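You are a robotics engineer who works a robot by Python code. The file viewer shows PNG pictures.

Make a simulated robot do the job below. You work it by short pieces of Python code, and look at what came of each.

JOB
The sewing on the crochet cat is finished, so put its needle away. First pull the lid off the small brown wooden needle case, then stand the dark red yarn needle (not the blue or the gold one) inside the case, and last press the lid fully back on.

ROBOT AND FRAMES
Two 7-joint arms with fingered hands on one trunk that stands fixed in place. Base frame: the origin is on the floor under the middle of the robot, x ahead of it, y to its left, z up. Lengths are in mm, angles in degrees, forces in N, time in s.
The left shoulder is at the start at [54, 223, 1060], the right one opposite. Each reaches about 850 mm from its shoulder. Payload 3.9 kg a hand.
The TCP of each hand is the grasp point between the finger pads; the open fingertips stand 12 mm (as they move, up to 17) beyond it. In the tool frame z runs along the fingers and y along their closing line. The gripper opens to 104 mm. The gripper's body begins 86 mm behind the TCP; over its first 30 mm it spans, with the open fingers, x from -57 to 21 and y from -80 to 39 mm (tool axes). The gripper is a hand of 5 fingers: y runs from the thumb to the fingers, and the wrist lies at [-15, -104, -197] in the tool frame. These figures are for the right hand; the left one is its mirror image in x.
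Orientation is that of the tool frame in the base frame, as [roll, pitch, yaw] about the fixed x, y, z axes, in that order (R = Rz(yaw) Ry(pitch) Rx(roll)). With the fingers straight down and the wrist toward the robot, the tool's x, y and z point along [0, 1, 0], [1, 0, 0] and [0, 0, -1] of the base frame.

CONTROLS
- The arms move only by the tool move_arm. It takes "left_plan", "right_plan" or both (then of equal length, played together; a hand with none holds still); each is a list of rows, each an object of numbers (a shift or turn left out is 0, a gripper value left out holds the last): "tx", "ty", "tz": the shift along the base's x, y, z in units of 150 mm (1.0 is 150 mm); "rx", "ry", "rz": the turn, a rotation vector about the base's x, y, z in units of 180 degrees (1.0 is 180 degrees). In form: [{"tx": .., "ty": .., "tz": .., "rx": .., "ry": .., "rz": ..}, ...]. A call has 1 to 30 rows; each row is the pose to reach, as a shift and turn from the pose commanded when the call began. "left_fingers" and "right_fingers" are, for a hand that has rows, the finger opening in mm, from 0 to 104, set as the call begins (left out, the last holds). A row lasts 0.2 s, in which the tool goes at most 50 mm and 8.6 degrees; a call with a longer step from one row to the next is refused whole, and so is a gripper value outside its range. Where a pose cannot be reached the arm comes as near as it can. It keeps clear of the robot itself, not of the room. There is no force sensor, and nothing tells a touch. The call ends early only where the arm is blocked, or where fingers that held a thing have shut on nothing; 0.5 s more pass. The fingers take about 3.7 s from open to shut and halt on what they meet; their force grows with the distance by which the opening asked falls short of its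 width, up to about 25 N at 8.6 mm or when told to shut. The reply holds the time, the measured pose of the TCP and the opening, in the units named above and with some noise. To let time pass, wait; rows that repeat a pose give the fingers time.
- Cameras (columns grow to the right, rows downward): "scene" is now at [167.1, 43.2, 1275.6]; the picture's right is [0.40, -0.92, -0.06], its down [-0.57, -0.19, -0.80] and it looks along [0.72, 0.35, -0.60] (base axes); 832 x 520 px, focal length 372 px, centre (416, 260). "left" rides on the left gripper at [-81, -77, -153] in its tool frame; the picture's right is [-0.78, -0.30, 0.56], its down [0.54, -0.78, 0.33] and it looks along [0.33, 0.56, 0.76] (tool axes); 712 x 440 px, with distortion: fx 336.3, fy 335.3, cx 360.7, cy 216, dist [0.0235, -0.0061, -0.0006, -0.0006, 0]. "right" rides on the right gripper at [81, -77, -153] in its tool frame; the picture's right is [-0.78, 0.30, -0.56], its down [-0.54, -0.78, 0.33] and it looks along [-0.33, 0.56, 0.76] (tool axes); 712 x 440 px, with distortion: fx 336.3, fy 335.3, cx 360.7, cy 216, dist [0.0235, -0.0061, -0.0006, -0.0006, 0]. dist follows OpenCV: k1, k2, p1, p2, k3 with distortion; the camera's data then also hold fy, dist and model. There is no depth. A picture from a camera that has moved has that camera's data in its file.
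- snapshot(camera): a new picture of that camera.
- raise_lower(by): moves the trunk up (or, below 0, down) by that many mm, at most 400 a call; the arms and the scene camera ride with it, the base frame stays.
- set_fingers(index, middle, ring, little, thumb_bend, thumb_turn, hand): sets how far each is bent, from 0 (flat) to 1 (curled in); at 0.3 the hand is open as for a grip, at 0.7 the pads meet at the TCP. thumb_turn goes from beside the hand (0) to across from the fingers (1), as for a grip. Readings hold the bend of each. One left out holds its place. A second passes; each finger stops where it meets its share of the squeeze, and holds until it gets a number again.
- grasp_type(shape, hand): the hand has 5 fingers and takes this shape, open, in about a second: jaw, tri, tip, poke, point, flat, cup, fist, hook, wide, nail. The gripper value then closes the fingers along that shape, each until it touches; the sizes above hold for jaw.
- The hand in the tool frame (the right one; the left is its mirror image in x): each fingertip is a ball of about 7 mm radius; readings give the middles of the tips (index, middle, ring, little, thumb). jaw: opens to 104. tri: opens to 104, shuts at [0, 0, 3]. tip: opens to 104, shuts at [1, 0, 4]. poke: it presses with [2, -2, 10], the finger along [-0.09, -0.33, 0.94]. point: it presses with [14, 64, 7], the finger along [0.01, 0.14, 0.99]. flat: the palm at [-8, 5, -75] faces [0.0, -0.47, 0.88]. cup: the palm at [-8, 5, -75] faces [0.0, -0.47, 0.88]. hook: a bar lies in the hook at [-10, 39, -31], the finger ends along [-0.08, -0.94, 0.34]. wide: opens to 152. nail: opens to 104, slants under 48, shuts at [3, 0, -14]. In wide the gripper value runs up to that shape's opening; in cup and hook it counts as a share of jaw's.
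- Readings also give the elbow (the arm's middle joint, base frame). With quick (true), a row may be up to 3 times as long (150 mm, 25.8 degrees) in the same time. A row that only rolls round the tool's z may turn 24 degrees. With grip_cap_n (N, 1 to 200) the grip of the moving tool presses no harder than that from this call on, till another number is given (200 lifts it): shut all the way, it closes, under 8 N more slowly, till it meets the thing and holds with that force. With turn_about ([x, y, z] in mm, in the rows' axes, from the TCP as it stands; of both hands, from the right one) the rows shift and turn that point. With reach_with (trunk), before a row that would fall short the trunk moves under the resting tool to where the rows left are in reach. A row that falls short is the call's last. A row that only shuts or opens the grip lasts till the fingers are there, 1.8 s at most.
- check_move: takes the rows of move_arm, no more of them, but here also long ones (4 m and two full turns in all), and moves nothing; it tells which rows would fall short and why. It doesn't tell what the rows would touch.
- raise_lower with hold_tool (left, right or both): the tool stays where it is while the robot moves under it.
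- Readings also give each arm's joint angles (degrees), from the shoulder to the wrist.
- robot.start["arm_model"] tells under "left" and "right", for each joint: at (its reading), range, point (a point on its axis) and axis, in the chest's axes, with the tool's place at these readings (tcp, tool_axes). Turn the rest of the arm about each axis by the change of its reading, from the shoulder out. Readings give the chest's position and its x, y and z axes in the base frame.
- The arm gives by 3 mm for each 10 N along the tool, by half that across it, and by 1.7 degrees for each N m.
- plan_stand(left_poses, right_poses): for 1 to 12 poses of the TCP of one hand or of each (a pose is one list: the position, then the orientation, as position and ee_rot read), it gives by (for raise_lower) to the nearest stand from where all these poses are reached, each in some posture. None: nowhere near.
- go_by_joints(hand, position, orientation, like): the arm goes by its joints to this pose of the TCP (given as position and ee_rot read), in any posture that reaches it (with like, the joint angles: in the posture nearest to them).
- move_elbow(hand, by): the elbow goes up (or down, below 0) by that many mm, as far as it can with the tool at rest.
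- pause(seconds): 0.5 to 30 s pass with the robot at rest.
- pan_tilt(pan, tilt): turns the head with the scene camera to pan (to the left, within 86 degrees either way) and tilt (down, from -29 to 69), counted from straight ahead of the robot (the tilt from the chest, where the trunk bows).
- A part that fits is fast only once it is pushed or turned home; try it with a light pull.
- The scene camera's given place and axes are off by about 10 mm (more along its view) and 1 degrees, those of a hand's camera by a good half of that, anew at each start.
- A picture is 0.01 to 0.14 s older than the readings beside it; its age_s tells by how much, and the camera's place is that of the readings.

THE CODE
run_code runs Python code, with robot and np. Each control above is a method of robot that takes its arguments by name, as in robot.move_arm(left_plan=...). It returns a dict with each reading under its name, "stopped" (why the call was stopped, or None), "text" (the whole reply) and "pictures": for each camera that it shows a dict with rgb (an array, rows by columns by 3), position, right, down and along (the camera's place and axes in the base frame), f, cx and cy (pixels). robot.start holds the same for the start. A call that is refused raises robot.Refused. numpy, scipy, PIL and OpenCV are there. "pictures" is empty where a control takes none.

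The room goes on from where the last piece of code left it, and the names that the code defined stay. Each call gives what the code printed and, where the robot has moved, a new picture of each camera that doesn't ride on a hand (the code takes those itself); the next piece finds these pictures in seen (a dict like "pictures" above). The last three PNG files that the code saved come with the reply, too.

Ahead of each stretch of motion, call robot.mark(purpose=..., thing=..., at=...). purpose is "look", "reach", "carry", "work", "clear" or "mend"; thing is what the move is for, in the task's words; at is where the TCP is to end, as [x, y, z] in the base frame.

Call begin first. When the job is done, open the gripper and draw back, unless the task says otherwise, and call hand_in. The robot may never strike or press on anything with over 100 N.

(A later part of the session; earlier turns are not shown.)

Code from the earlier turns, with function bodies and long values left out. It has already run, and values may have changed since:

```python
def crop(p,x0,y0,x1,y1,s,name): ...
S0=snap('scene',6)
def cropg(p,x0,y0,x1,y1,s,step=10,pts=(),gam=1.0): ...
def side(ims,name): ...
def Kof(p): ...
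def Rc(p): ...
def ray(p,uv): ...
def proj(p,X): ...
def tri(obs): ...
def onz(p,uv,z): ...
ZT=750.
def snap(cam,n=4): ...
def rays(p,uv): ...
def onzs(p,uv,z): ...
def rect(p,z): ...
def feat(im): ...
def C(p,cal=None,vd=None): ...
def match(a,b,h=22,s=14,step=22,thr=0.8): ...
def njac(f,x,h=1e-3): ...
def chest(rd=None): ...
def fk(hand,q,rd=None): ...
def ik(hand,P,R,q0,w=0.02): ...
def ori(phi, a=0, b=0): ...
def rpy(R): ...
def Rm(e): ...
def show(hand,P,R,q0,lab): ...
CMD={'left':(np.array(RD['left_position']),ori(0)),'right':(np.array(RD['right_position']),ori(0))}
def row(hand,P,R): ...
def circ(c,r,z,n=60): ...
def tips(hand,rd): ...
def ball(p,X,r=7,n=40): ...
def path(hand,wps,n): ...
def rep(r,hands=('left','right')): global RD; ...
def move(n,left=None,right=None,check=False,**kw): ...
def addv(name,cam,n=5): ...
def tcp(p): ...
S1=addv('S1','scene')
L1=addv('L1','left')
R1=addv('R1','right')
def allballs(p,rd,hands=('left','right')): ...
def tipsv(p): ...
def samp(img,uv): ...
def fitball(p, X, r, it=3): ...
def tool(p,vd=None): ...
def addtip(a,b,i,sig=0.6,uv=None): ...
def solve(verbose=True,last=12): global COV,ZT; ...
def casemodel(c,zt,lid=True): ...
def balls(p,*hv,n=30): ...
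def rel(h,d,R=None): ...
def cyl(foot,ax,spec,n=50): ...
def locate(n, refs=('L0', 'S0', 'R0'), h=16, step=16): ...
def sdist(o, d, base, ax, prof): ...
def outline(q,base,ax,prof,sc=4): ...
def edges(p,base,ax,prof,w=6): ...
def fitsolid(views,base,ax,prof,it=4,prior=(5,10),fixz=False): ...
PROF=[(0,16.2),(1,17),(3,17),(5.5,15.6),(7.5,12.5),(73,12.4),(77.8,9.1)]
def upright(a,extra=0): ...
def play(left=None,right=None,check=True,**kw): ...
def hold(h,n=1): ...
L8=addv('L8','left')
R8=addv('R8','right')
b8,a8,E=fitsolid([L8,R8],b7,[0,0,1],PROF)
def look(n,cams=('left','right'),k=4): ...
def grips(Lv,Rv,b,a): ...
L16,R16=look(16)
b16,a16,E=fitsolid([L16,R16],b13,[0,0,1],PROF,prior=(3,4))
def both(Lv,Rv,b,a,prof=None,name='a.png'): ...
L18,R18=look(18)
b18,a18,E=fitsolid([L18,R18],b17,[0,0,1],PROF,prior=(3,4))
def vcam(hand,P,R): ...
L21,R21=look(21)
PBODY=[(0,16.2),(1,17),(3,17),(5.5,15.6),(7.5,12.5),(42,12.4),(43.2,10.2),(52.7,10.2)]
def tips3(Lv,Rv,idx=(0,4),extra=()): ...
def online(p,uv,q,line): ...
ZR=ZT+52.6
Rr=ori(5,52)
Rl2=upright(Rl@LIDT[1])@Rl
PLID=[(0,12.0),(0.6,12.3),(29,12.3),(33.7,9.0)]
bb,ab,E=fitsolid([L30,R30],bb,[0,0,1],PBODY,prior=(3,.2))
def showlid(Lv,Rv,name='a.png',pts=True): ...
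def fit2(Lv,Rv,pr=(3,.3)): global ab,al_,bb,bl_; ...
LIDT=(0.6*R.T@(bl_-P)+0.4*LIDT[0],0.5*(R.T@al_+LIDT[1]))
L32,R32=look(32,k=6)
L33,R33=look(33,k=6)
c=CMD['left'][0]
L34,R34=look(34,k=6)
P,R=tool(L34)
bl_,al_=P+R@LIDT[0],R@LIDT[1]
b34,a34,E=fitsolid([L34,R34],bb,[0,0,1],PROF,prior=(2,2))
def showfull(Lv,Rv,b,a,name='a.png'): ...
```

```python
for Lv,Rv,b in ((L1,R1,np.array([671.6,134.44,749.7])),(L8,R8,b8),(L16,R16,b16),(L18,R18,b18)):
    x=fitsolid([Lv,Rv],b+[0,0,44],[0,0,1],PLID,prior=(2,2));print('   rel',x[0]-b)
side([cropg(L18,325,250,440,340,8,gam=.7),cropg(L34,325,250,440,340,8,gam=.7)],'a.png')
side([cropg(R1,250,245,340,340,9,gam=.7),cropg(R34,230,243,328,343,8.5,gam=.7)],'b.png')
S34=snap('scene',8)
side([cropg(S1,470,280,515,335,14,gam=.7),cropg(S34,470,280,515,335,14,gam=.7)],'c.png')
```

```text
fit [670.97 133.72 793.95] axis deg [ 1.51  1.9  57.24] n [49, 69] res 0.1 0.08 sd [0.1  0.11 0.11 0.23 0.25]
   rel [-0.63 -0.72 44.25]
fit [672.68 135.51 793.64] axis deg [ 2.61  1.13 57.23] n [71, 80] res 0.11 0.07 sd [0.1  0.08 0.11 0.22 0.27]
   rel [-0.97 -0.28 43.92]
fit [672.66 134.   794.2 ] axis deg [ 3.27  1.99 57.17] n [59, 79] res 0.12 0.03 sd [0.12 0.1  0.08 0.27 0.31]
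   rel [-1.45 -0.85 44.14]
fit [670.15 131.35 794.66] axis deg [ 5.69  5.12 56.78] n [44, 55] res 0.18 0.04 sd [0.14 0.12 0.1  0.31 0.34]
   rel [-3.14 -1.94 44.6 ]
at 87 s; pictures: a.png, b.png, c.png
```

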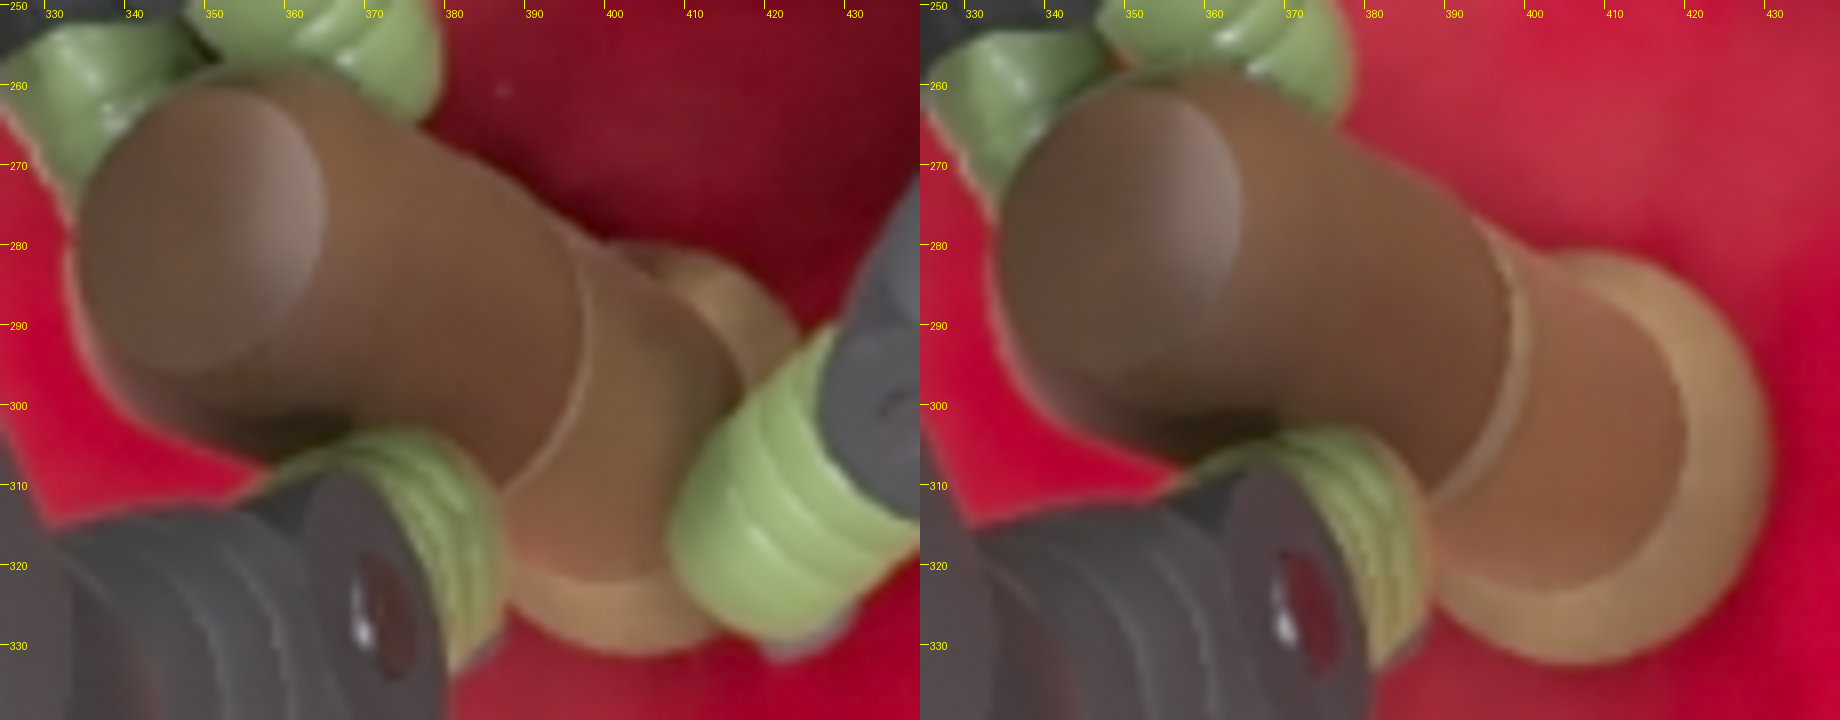

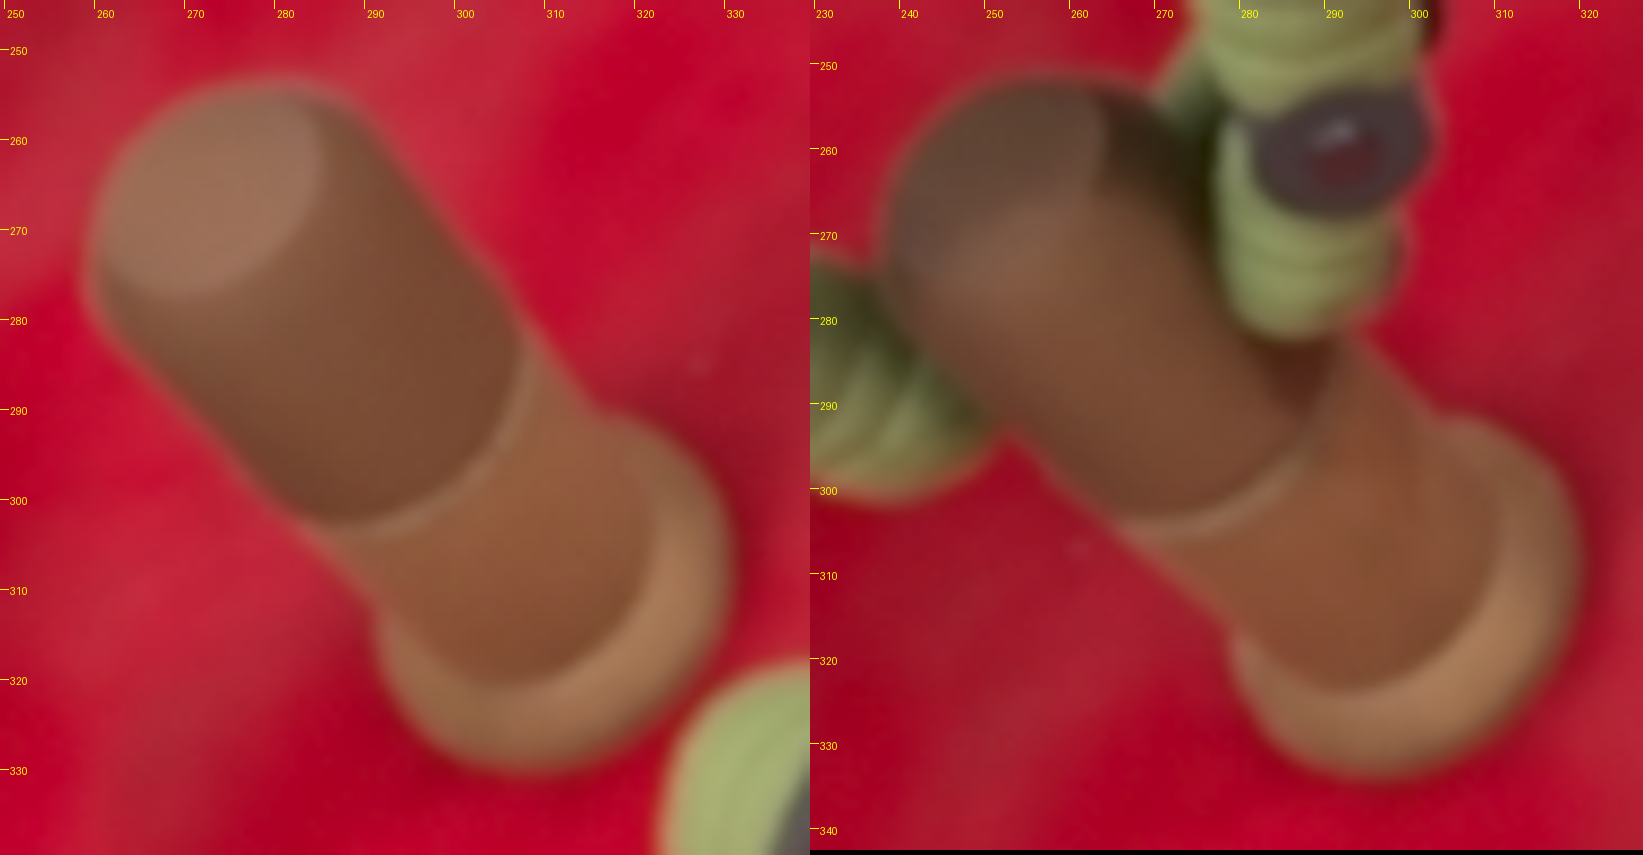

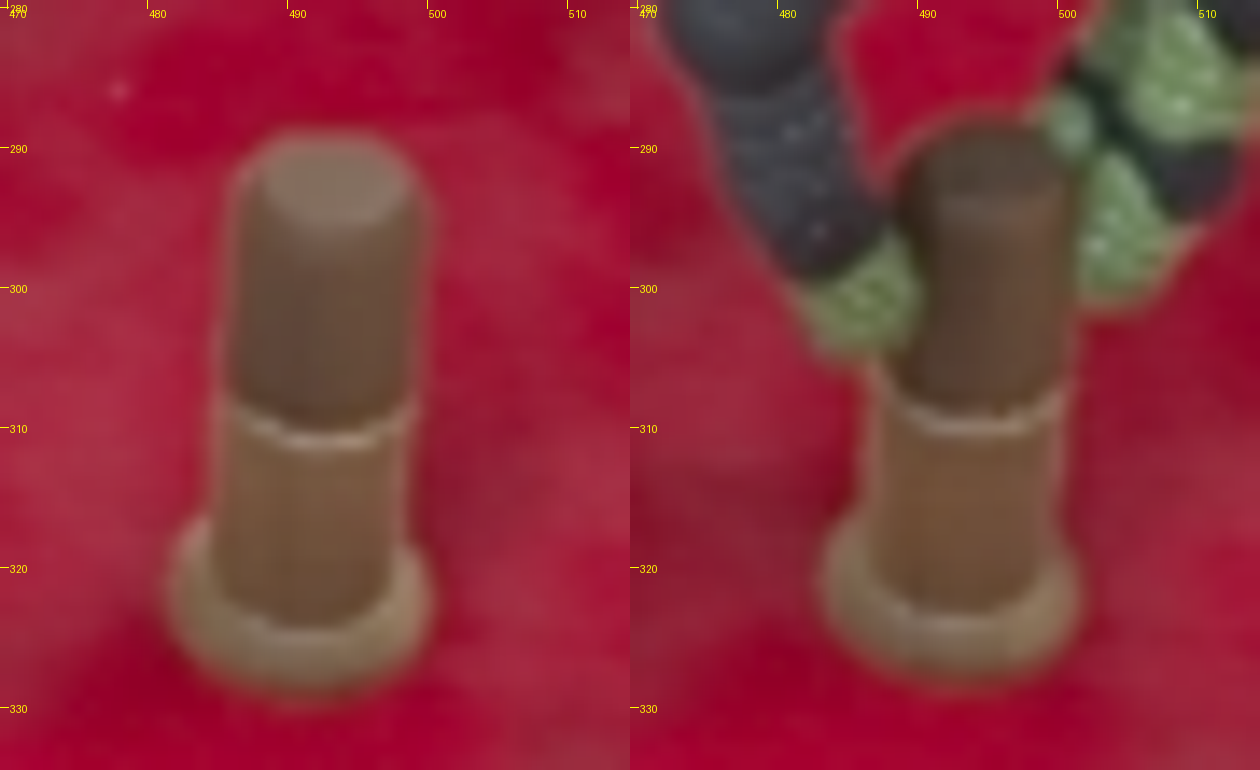

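```python
r=play(left=path('left',rel('left',[-1.3,0.3,-3.2]),5),grip_cap_n=19)
L35,R35=look(35,k=6)
P,R=tool(L35);bl_,al_=P+R@LIDT[0],R@LIDT[1];print('lid by hand',bl_-np.r_[bb[:2],ZT])
b35,a35,E=fitsolid([L35,R35],bb,[0,0,1],PROF,prior=(2,2))
_=fitsolid([L35,R35],np.r_[bb[:2],ZT+44],[0,0,1],PLID,prior=(2,2))
side([cropg(L34,325,250,440,340,8,gam=.7),cropg(L35,325,250,440,340,8,gam=.7)],'a.png')
side([cropg(R34,230,243,328,343,8.5,gam=.7),cropg(R35,230,243,328,343,8.5,gam=.7)],'b.png')
```

```text
t 88.2 stopped None chest [18.2, 0.7, 1064.8]
left [677.2, 132.7, 811.7] cmd [675.4  135.36 806.92] rot err [-0.59 -0.36 -0.21] w 16.9 tri
   tips [[-8.6, 13.8, 4.0], [9.1, 13.2, 3.1], [25.1, -4.3, -66.2], [37.1, -6.1, -70.7], [1.2, -15.9, 2.6]] bend [0.65, 0.66, 1.0, 1.0, 0.62, 1.0] q [75.4, 22.9, -48.9, 60.0, 69.4, -69.4, -14.4]
L35 [-1.63  0.78 -1.07 -0.01 -0.01  0.  ] res 0.16659649011695676 (array([675.92, 133.41, 812.27]), array([ 0.52, -1.95,  5.35]))
R35 [ 0.03 -0.03  0.4   0.01  0.11  0.01] res 0.23244403967609148 (array([679.55,  54.15, 832.49]), array([-0.45, -0.85,  0.49]))
lid by hand [ 0.34 -0.18 42.98]
fit [674.8  132.29 749.9 ] axis deg [-0.01  0.03 57.3 ] n [104, 105] res 0.1 0.05 sd [0.05 0.05 0.09 0.07 0.07]
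fit [673.95 131.69 793.88] axis deg [ 2.41  1.91 57.21] n [41, 40] res 0.08 0.0 sd [0.11 0.11 0.13 0.3  0.31]
at 88 s; pictures: scene, a.png, b.png
```

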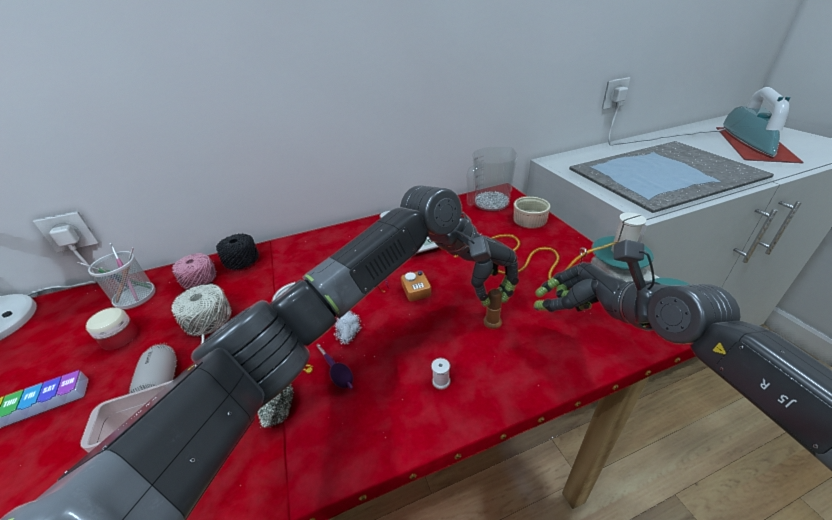

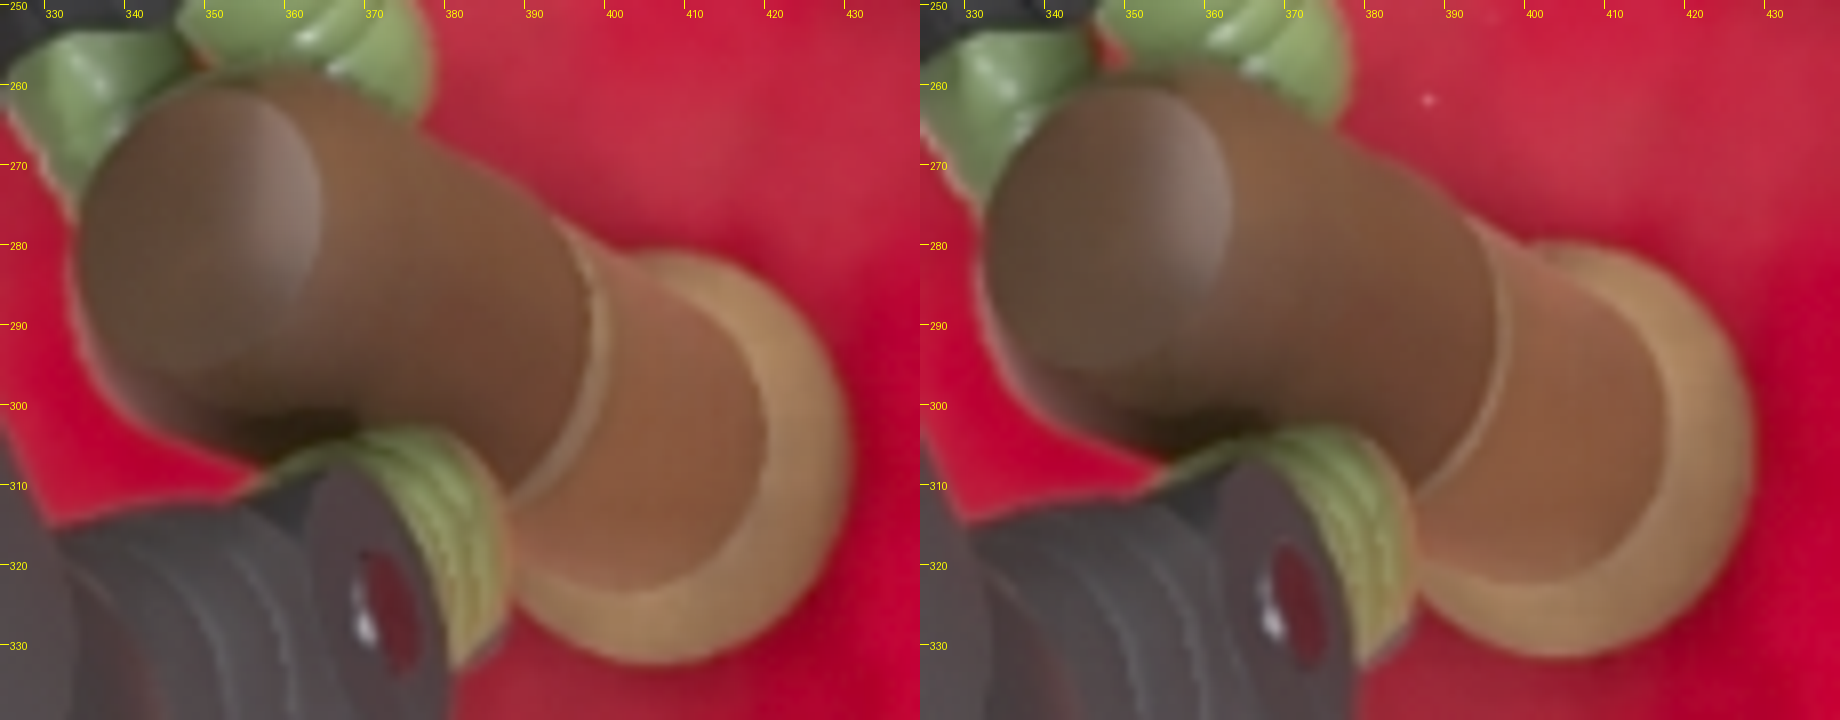

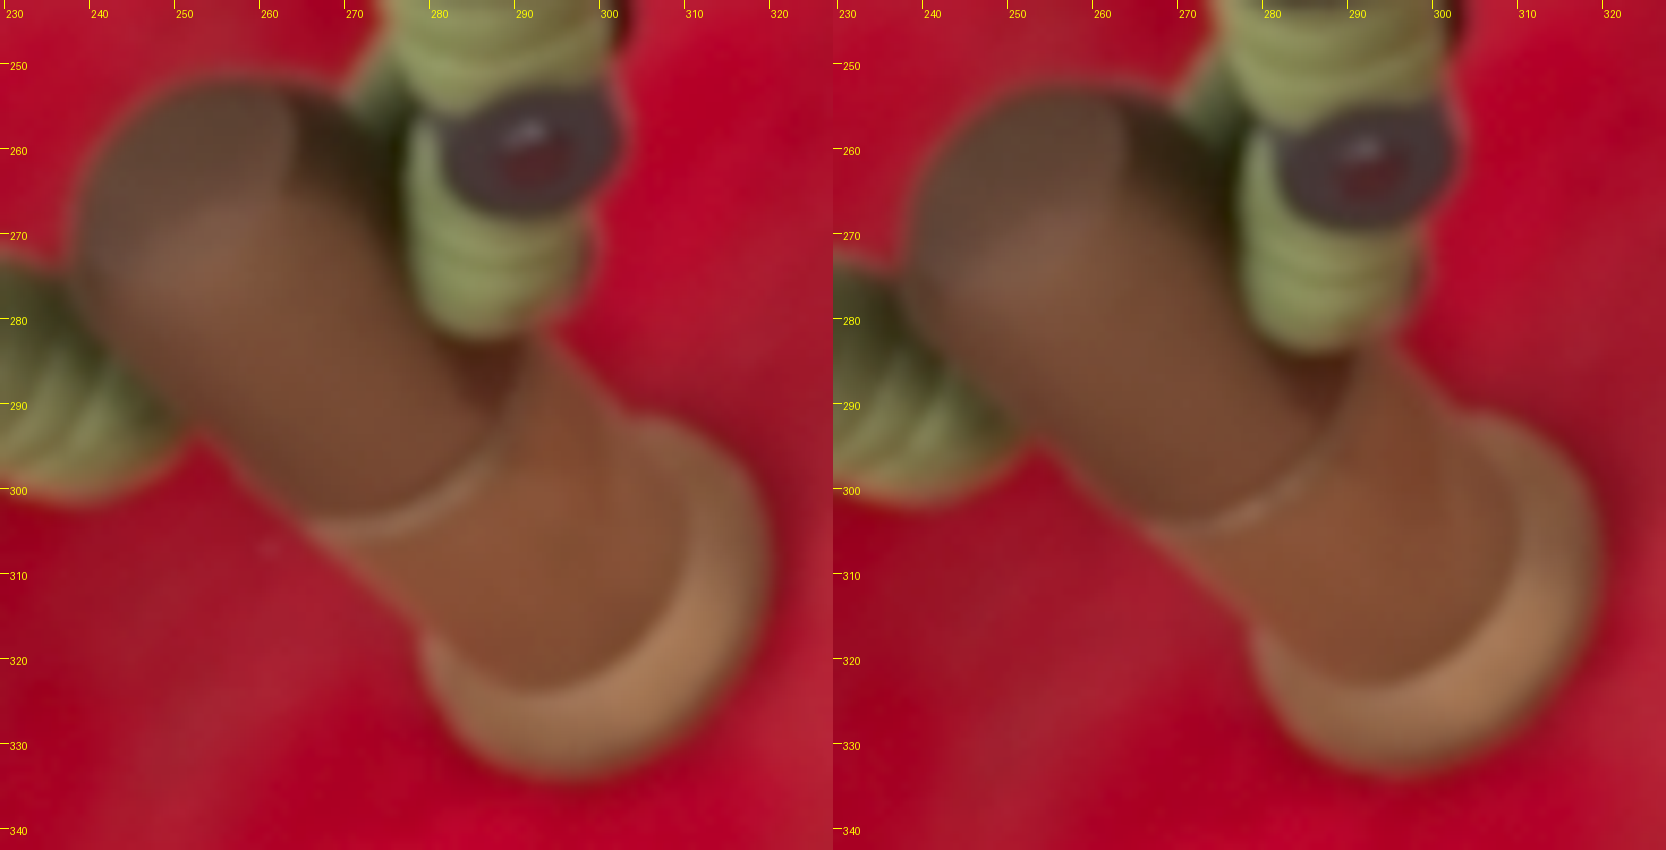

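```python
robot.mark(purpose='work',thing='lid of the needle case',at=[676,133.5,817])
r=play(left=path('left',rel('left',[0.8,-0.7,10.5]),6),grip_cap_n=9)
L36,R36=look(36,k=6)
b36,a36,E=fitsolid([L36,R36],b35+[0,0,4],[0,0,1],PROF,prior=(3,3))
bq,aq,E=fitsolid([L36,R36],b36,a36,PBODY[:5]+[(30,12.4)],prior=(3,.3))
side([cropg(L35,325,250,440,340,8,gam=.7),cropg(L36,325,250,440,340,8,gam=.7)],'a.png')
side([cropg(R35,226,240,328,343,8.5,gam=.7),cropg(R36,226,240,328,343,8.5,gam=.7,pts=outline(C(R36),b35,a35,PROF)[0][::2])],'b.png')
```

```text
t 89.9 stopped None chest [18.7, 0.6, 1064.2]
left [674.7, 134.9, 818.9] cmd [676.2  134.66 817.42] rot err [-0.2  -0.04 -0.16] w 16.9 tri
   tips [[-8.6, 13.8, 4.0], [9.0, 12.9, 4.1], [25.1, -4.3, -66.2], [37.1, -6.1, -70.7], [0.2, -18.7, 2.1]] bend [0.65, 0.65, 1.0, 1.0, 0.62, 1.0] q [75.8, 23.1, -48.9, 60.9, 69.2, -70.4, -13.5]
L36 [-0.5  -1.7  -0.53  0.07 -0.03  0.08] res 0.15320697702905328 (array([674.58, 133.66, 818.05]), array([-1.62, -1.  ,  0.63]))
R36 [ 0.42 -0.27 -0.06  0.04  0.09 -0.02] res 0.2524540677745442 (array([680.19,  54.4 , 832.42]), array([ 0.19, -0.6 ,  0.42]))
fit [670.99 131.88 754.6 ] axis deg [ 2.06  0.68 57.25] n [108, 111] res 0.12 0.09 sd [0.05 0.05 0.09 0.07 0.08]
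fit [671.06 131.92 754.36] axis deg [ 1.83  0.07 57.27] n [71, 73] res 0.16 0.14 sd [0.06 0.05 0.14 0.18 0.18]
at 90 s; pictures: scene, a.png, b.png
```

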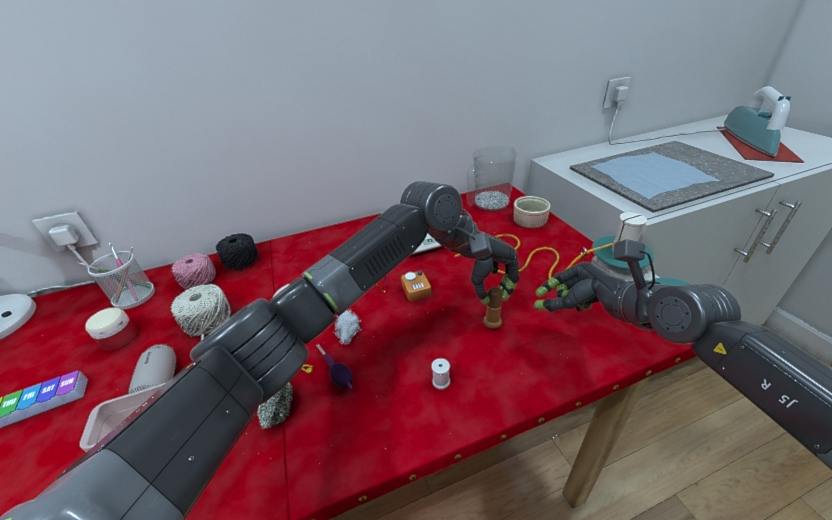

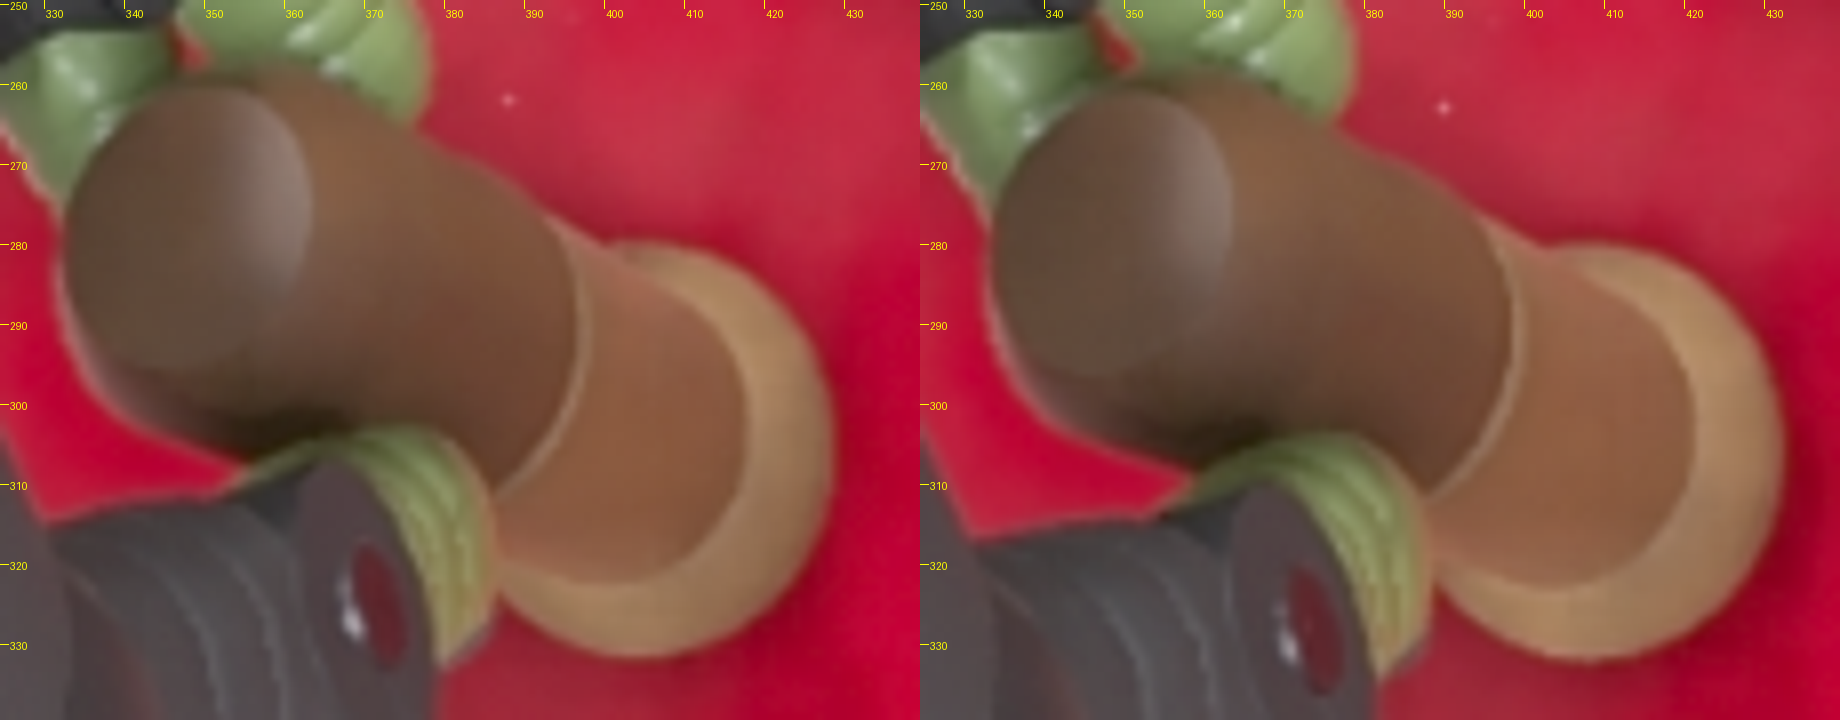

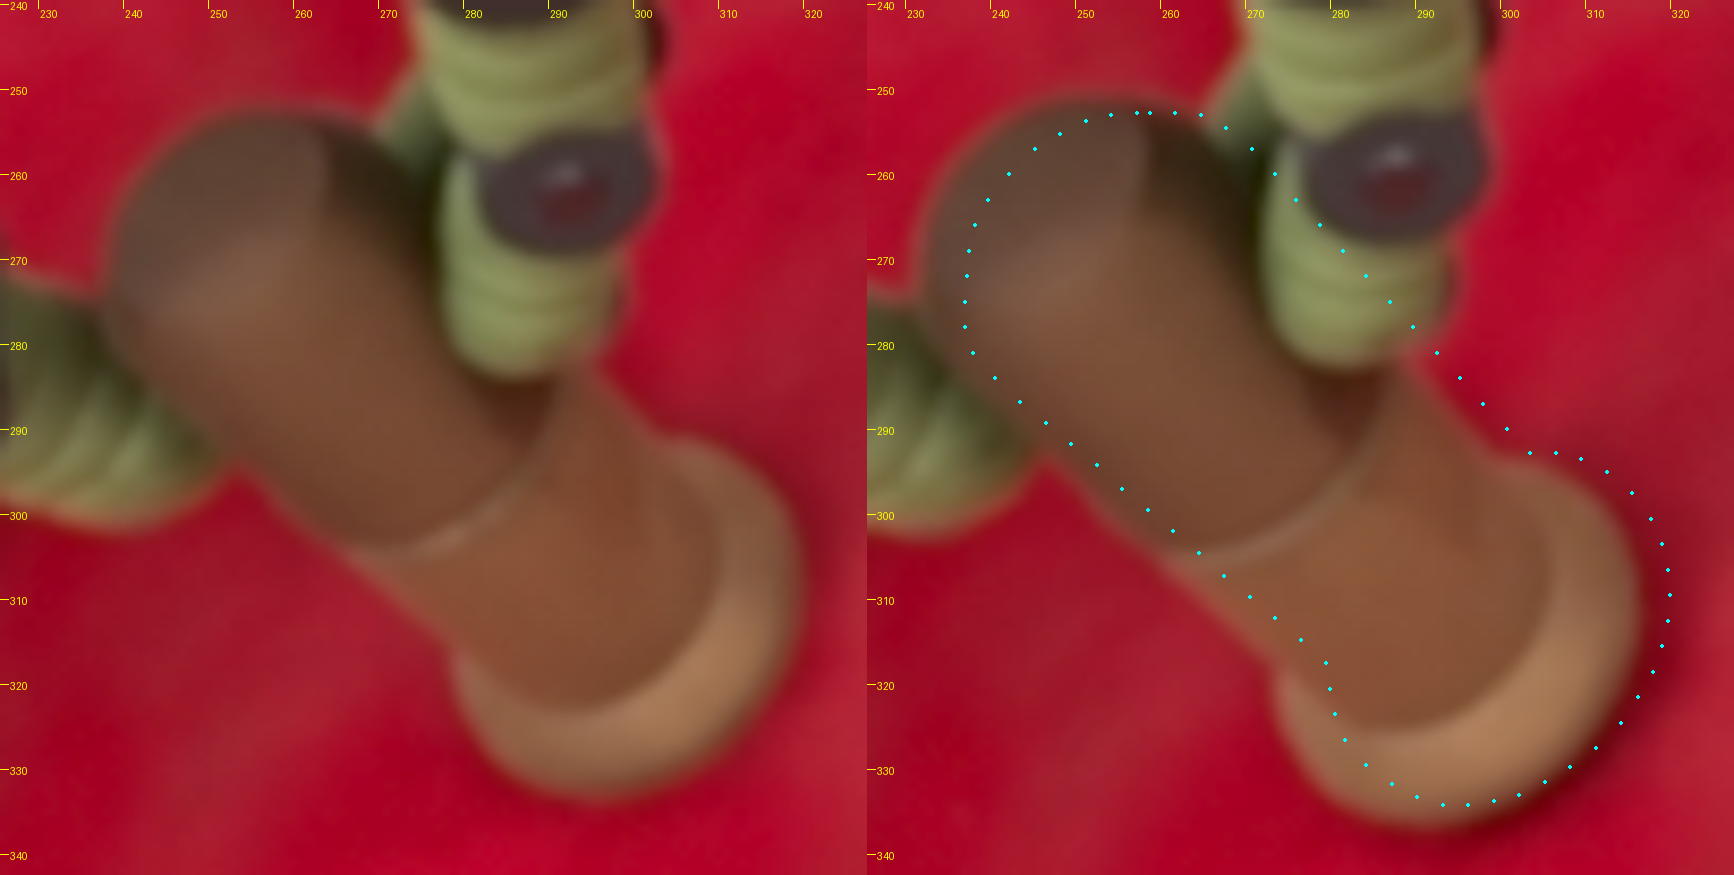

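```python
robot.mark(purpose='carry',thing='needle case',at=[675,133.5,813])
Rl3=upright(a36)@Rl2
r=play(left=path('left',rel('left',[0,0,-5.0],Rl3),4))
robot.mark(purpose='clear',thing='needle case',at=[650,200,935])
r=play(left=hold('left',1),left_fingers=48)
c=CMD['left'][0]
r=play(left=path('left',[(c+[0,2,45],Rl3),([650,200,935],Rl3)],9),right=path('right',[([660,0,895],Rr)],9),left_fingers=70,right_fingers=60)
L37,R37,S37=look(37,('left','right','scene'),6)
b37,a37,E=fitsolid([L37,R37],[673,132.5,ZT],[0,0,1],PROF,prior=(3,2))
_=fitsolid([L37,R37],b37+[0,0,44],[0,0,1],PLID,prior=(2,2));print(_[0]-b37)
ims=[]
for p in (L37,R37):
    u=proj(C(p),b37+[0,0,40])[0].astype(int);ims.append(cropg(p,u[0]-50,u[1]-50,u[0]+50,u[1]+50,8,gam=.8))
side(ims,'a.png')
side([cropg(S0,230,180,730,440,1.9,0),cropg(S37,230,180,730,440,1.9,0)],'b.png')
```

```text
t 91.3 stopped None chest [18.6, 0.6, 1064.2]
left [676.2, 133.9, 813.2] cmd [676.2  134.66 812.42] rot err [0.   0.11 0.31] w 17.7 tri
   tips [[-7.6, 14.5, 4.0], [9.0, 14.0, 4.1], [25.1, -4.3, -66.2], [37.1, -6.1, -70.7], [0.2, -18.7, 2.1]] bend [0.64, 0.65, 1.0, 1.0, 0.62, 1.0] q [74.7, 23.8, -49.3, 63.3, 67.2, -68.6, -12.2]
t 92.9 stopped None chest [18.6, 0.6, 1064.2]
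left [676.2, 134.0, 812.9] cmd [676.2  134.66 812.42] rot err [0.   0.11 0.31] w 47.0 tri
   tips [[-9.5, 31.8, 4.4], [8.5, 31.4, 4.2], [24.8, -7.2, -55.4], [35.7, -8.7, -62.4], [0.5, -32.6, 3.7]] bend [0.52, 0.52, 0.96, 0.97, 0.52, 1.0] q [74.6, 23.8, -49.3, 63.4, 67.2, -68.6, -12.2]
t 95.3 stopped None chest [18.5, -0.2, 1064.4]
left [649.1, 198.3, 934.7] cmd [650. 200. 935.] rot err [0.   0.11 0.31] w 70.6 tri
   tips [[-9.3, 42.7, 4.0], [9.3, 41.7, 4.2], [24.8, -7.2, -55.4], [35.5, -8.2, -61.7], [-0.2, -43.0, 3.3]] bend [0.43, 0.43, 0.95, 0.96, 0.43, 0.99] q [83.7, 32.8, -45.1, 70.4, 74.4, -82.3, -10.7]
right [661.5, -1.7, 894.8] cmd [660.   0. 895.] rot err [ 0.38  0.28 -0.18] w 58.1 tip
   tips [[-0.1, 36.5, 4.6], [-8.4, -2.5, -47.0], [-25.2, -7.6, -54.6], [-35.4, -9.0, -61.9], [0.4, -38.3, 3.8]] bend [0.47, 0.93, 0.95, 0.96, 0.49, 1.0] q [81.4, 29.5, -70.2, 76.8, -96.2, 36.8, -127.7]
L37 [ 0.05  0.53 -0.09  0.11 -0.09 -0.  ] res 0.13210508284400763 (array([650.24, 199.02, 934.66]), array([ 0.24, -0.98, -0.34]))
R37 [-0.11  0.26 -1.67 -0.02  0.04 -0.09] res 0.15930025344604518 (array([660.65,  -0.16, 895.3 ]), array([ 0.65, -0.16,  0.3 ]))
S37 [-0.14  0.15 -0.05  0.03  0.02 -0.  ] res 0.1326709121216074
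fit [674.15 132.   749.64] axis deg [ 0.01  0.19 57.3 ] n [93, 105] res 0.11 0.08 sd [0.06 0.06 0.08 0.07 0.07]
fit [673.86 131.99 793.9 ] axis deg [ 0.69  0.49 57.29] n [49, 55] res 0.13 0.12 sd [0.11 0.14 0.1  0.35 0.31]
[-0.28 -0.01 44.26]
at 95 s; pictures: scene, a.png, b.png
```

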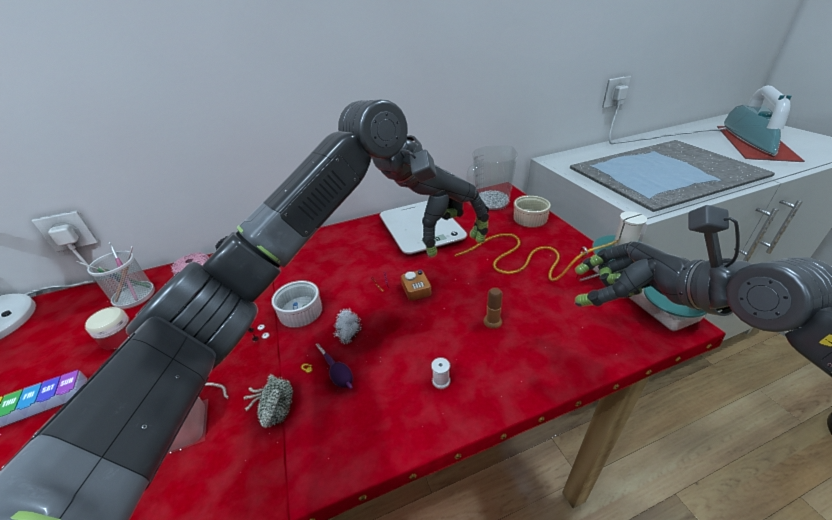

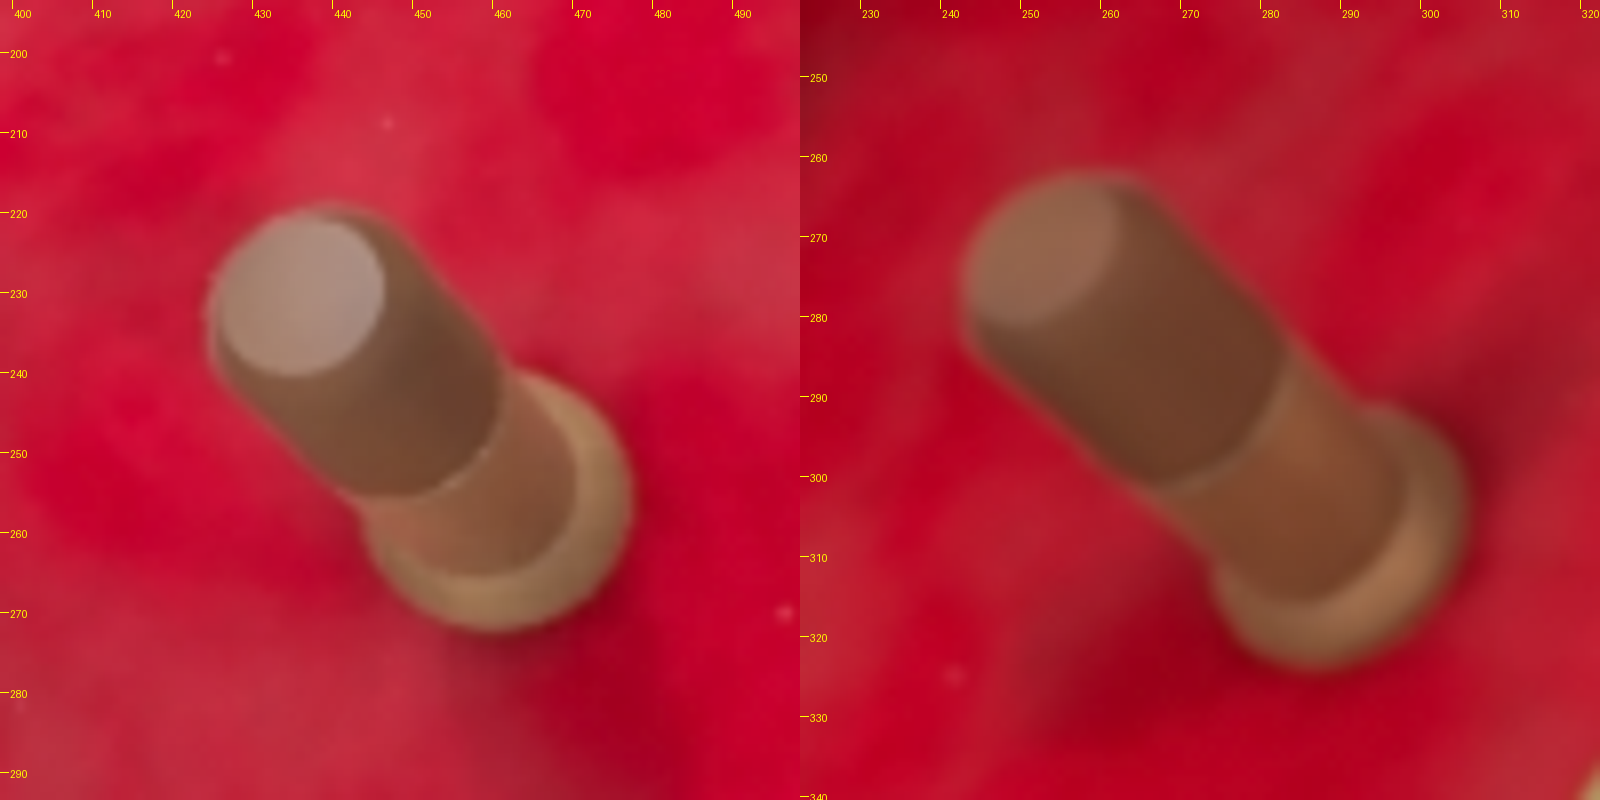

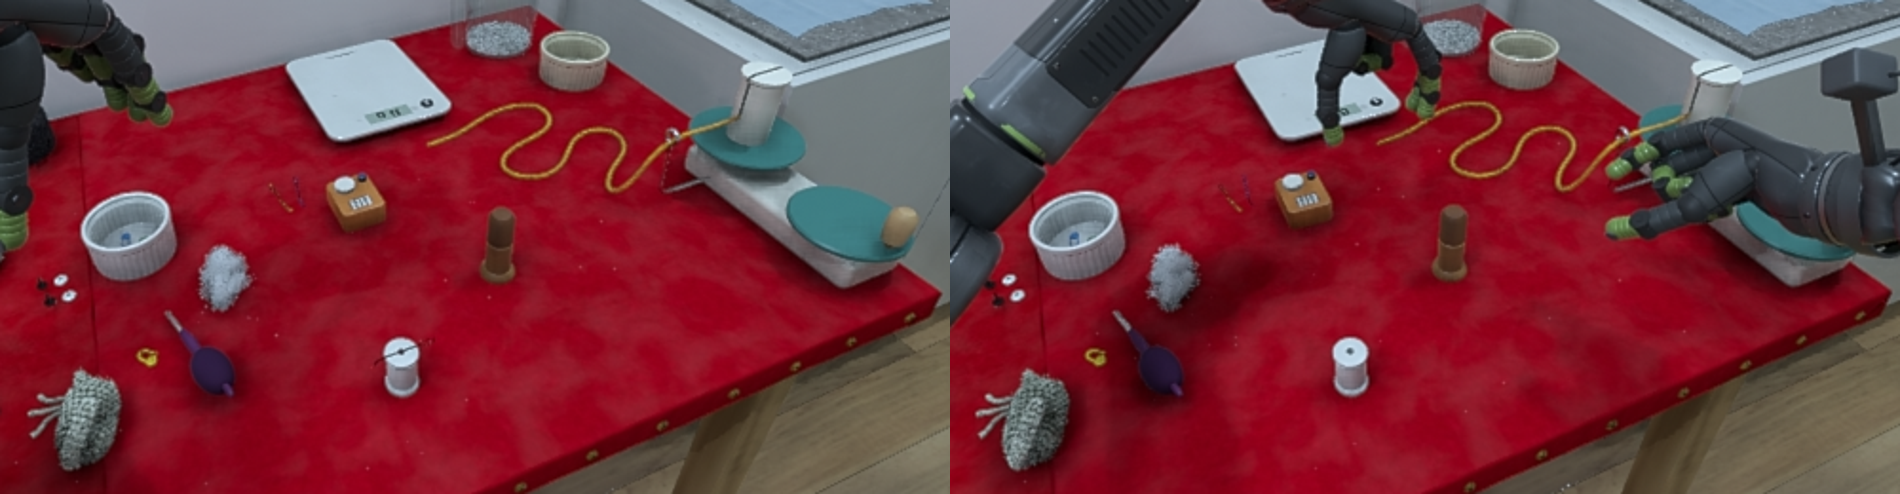

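```python
ims=[]
for p in (R1,R21,R37):
    u=proj(C(p),[705,300,778])[0].astype(int);ims.append(cropg(p,u[0]-35,u[1]-35,u[0]+35,u[1]+35,9,0))
side(ims,'a.png')
```

```text
at 95 s; pictures: a.png
```

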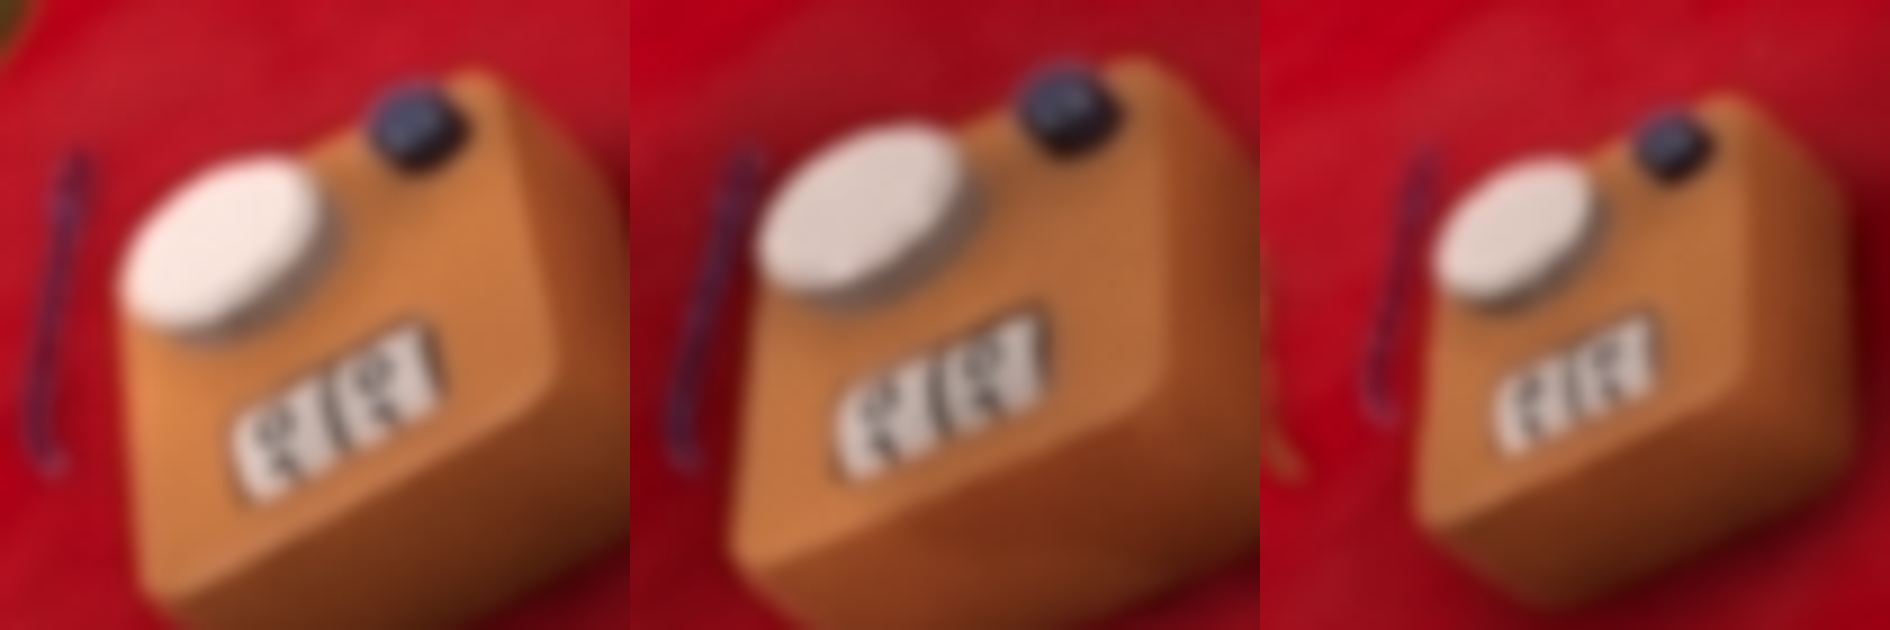

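Request:
hand_in()

```text
Handed in.
```

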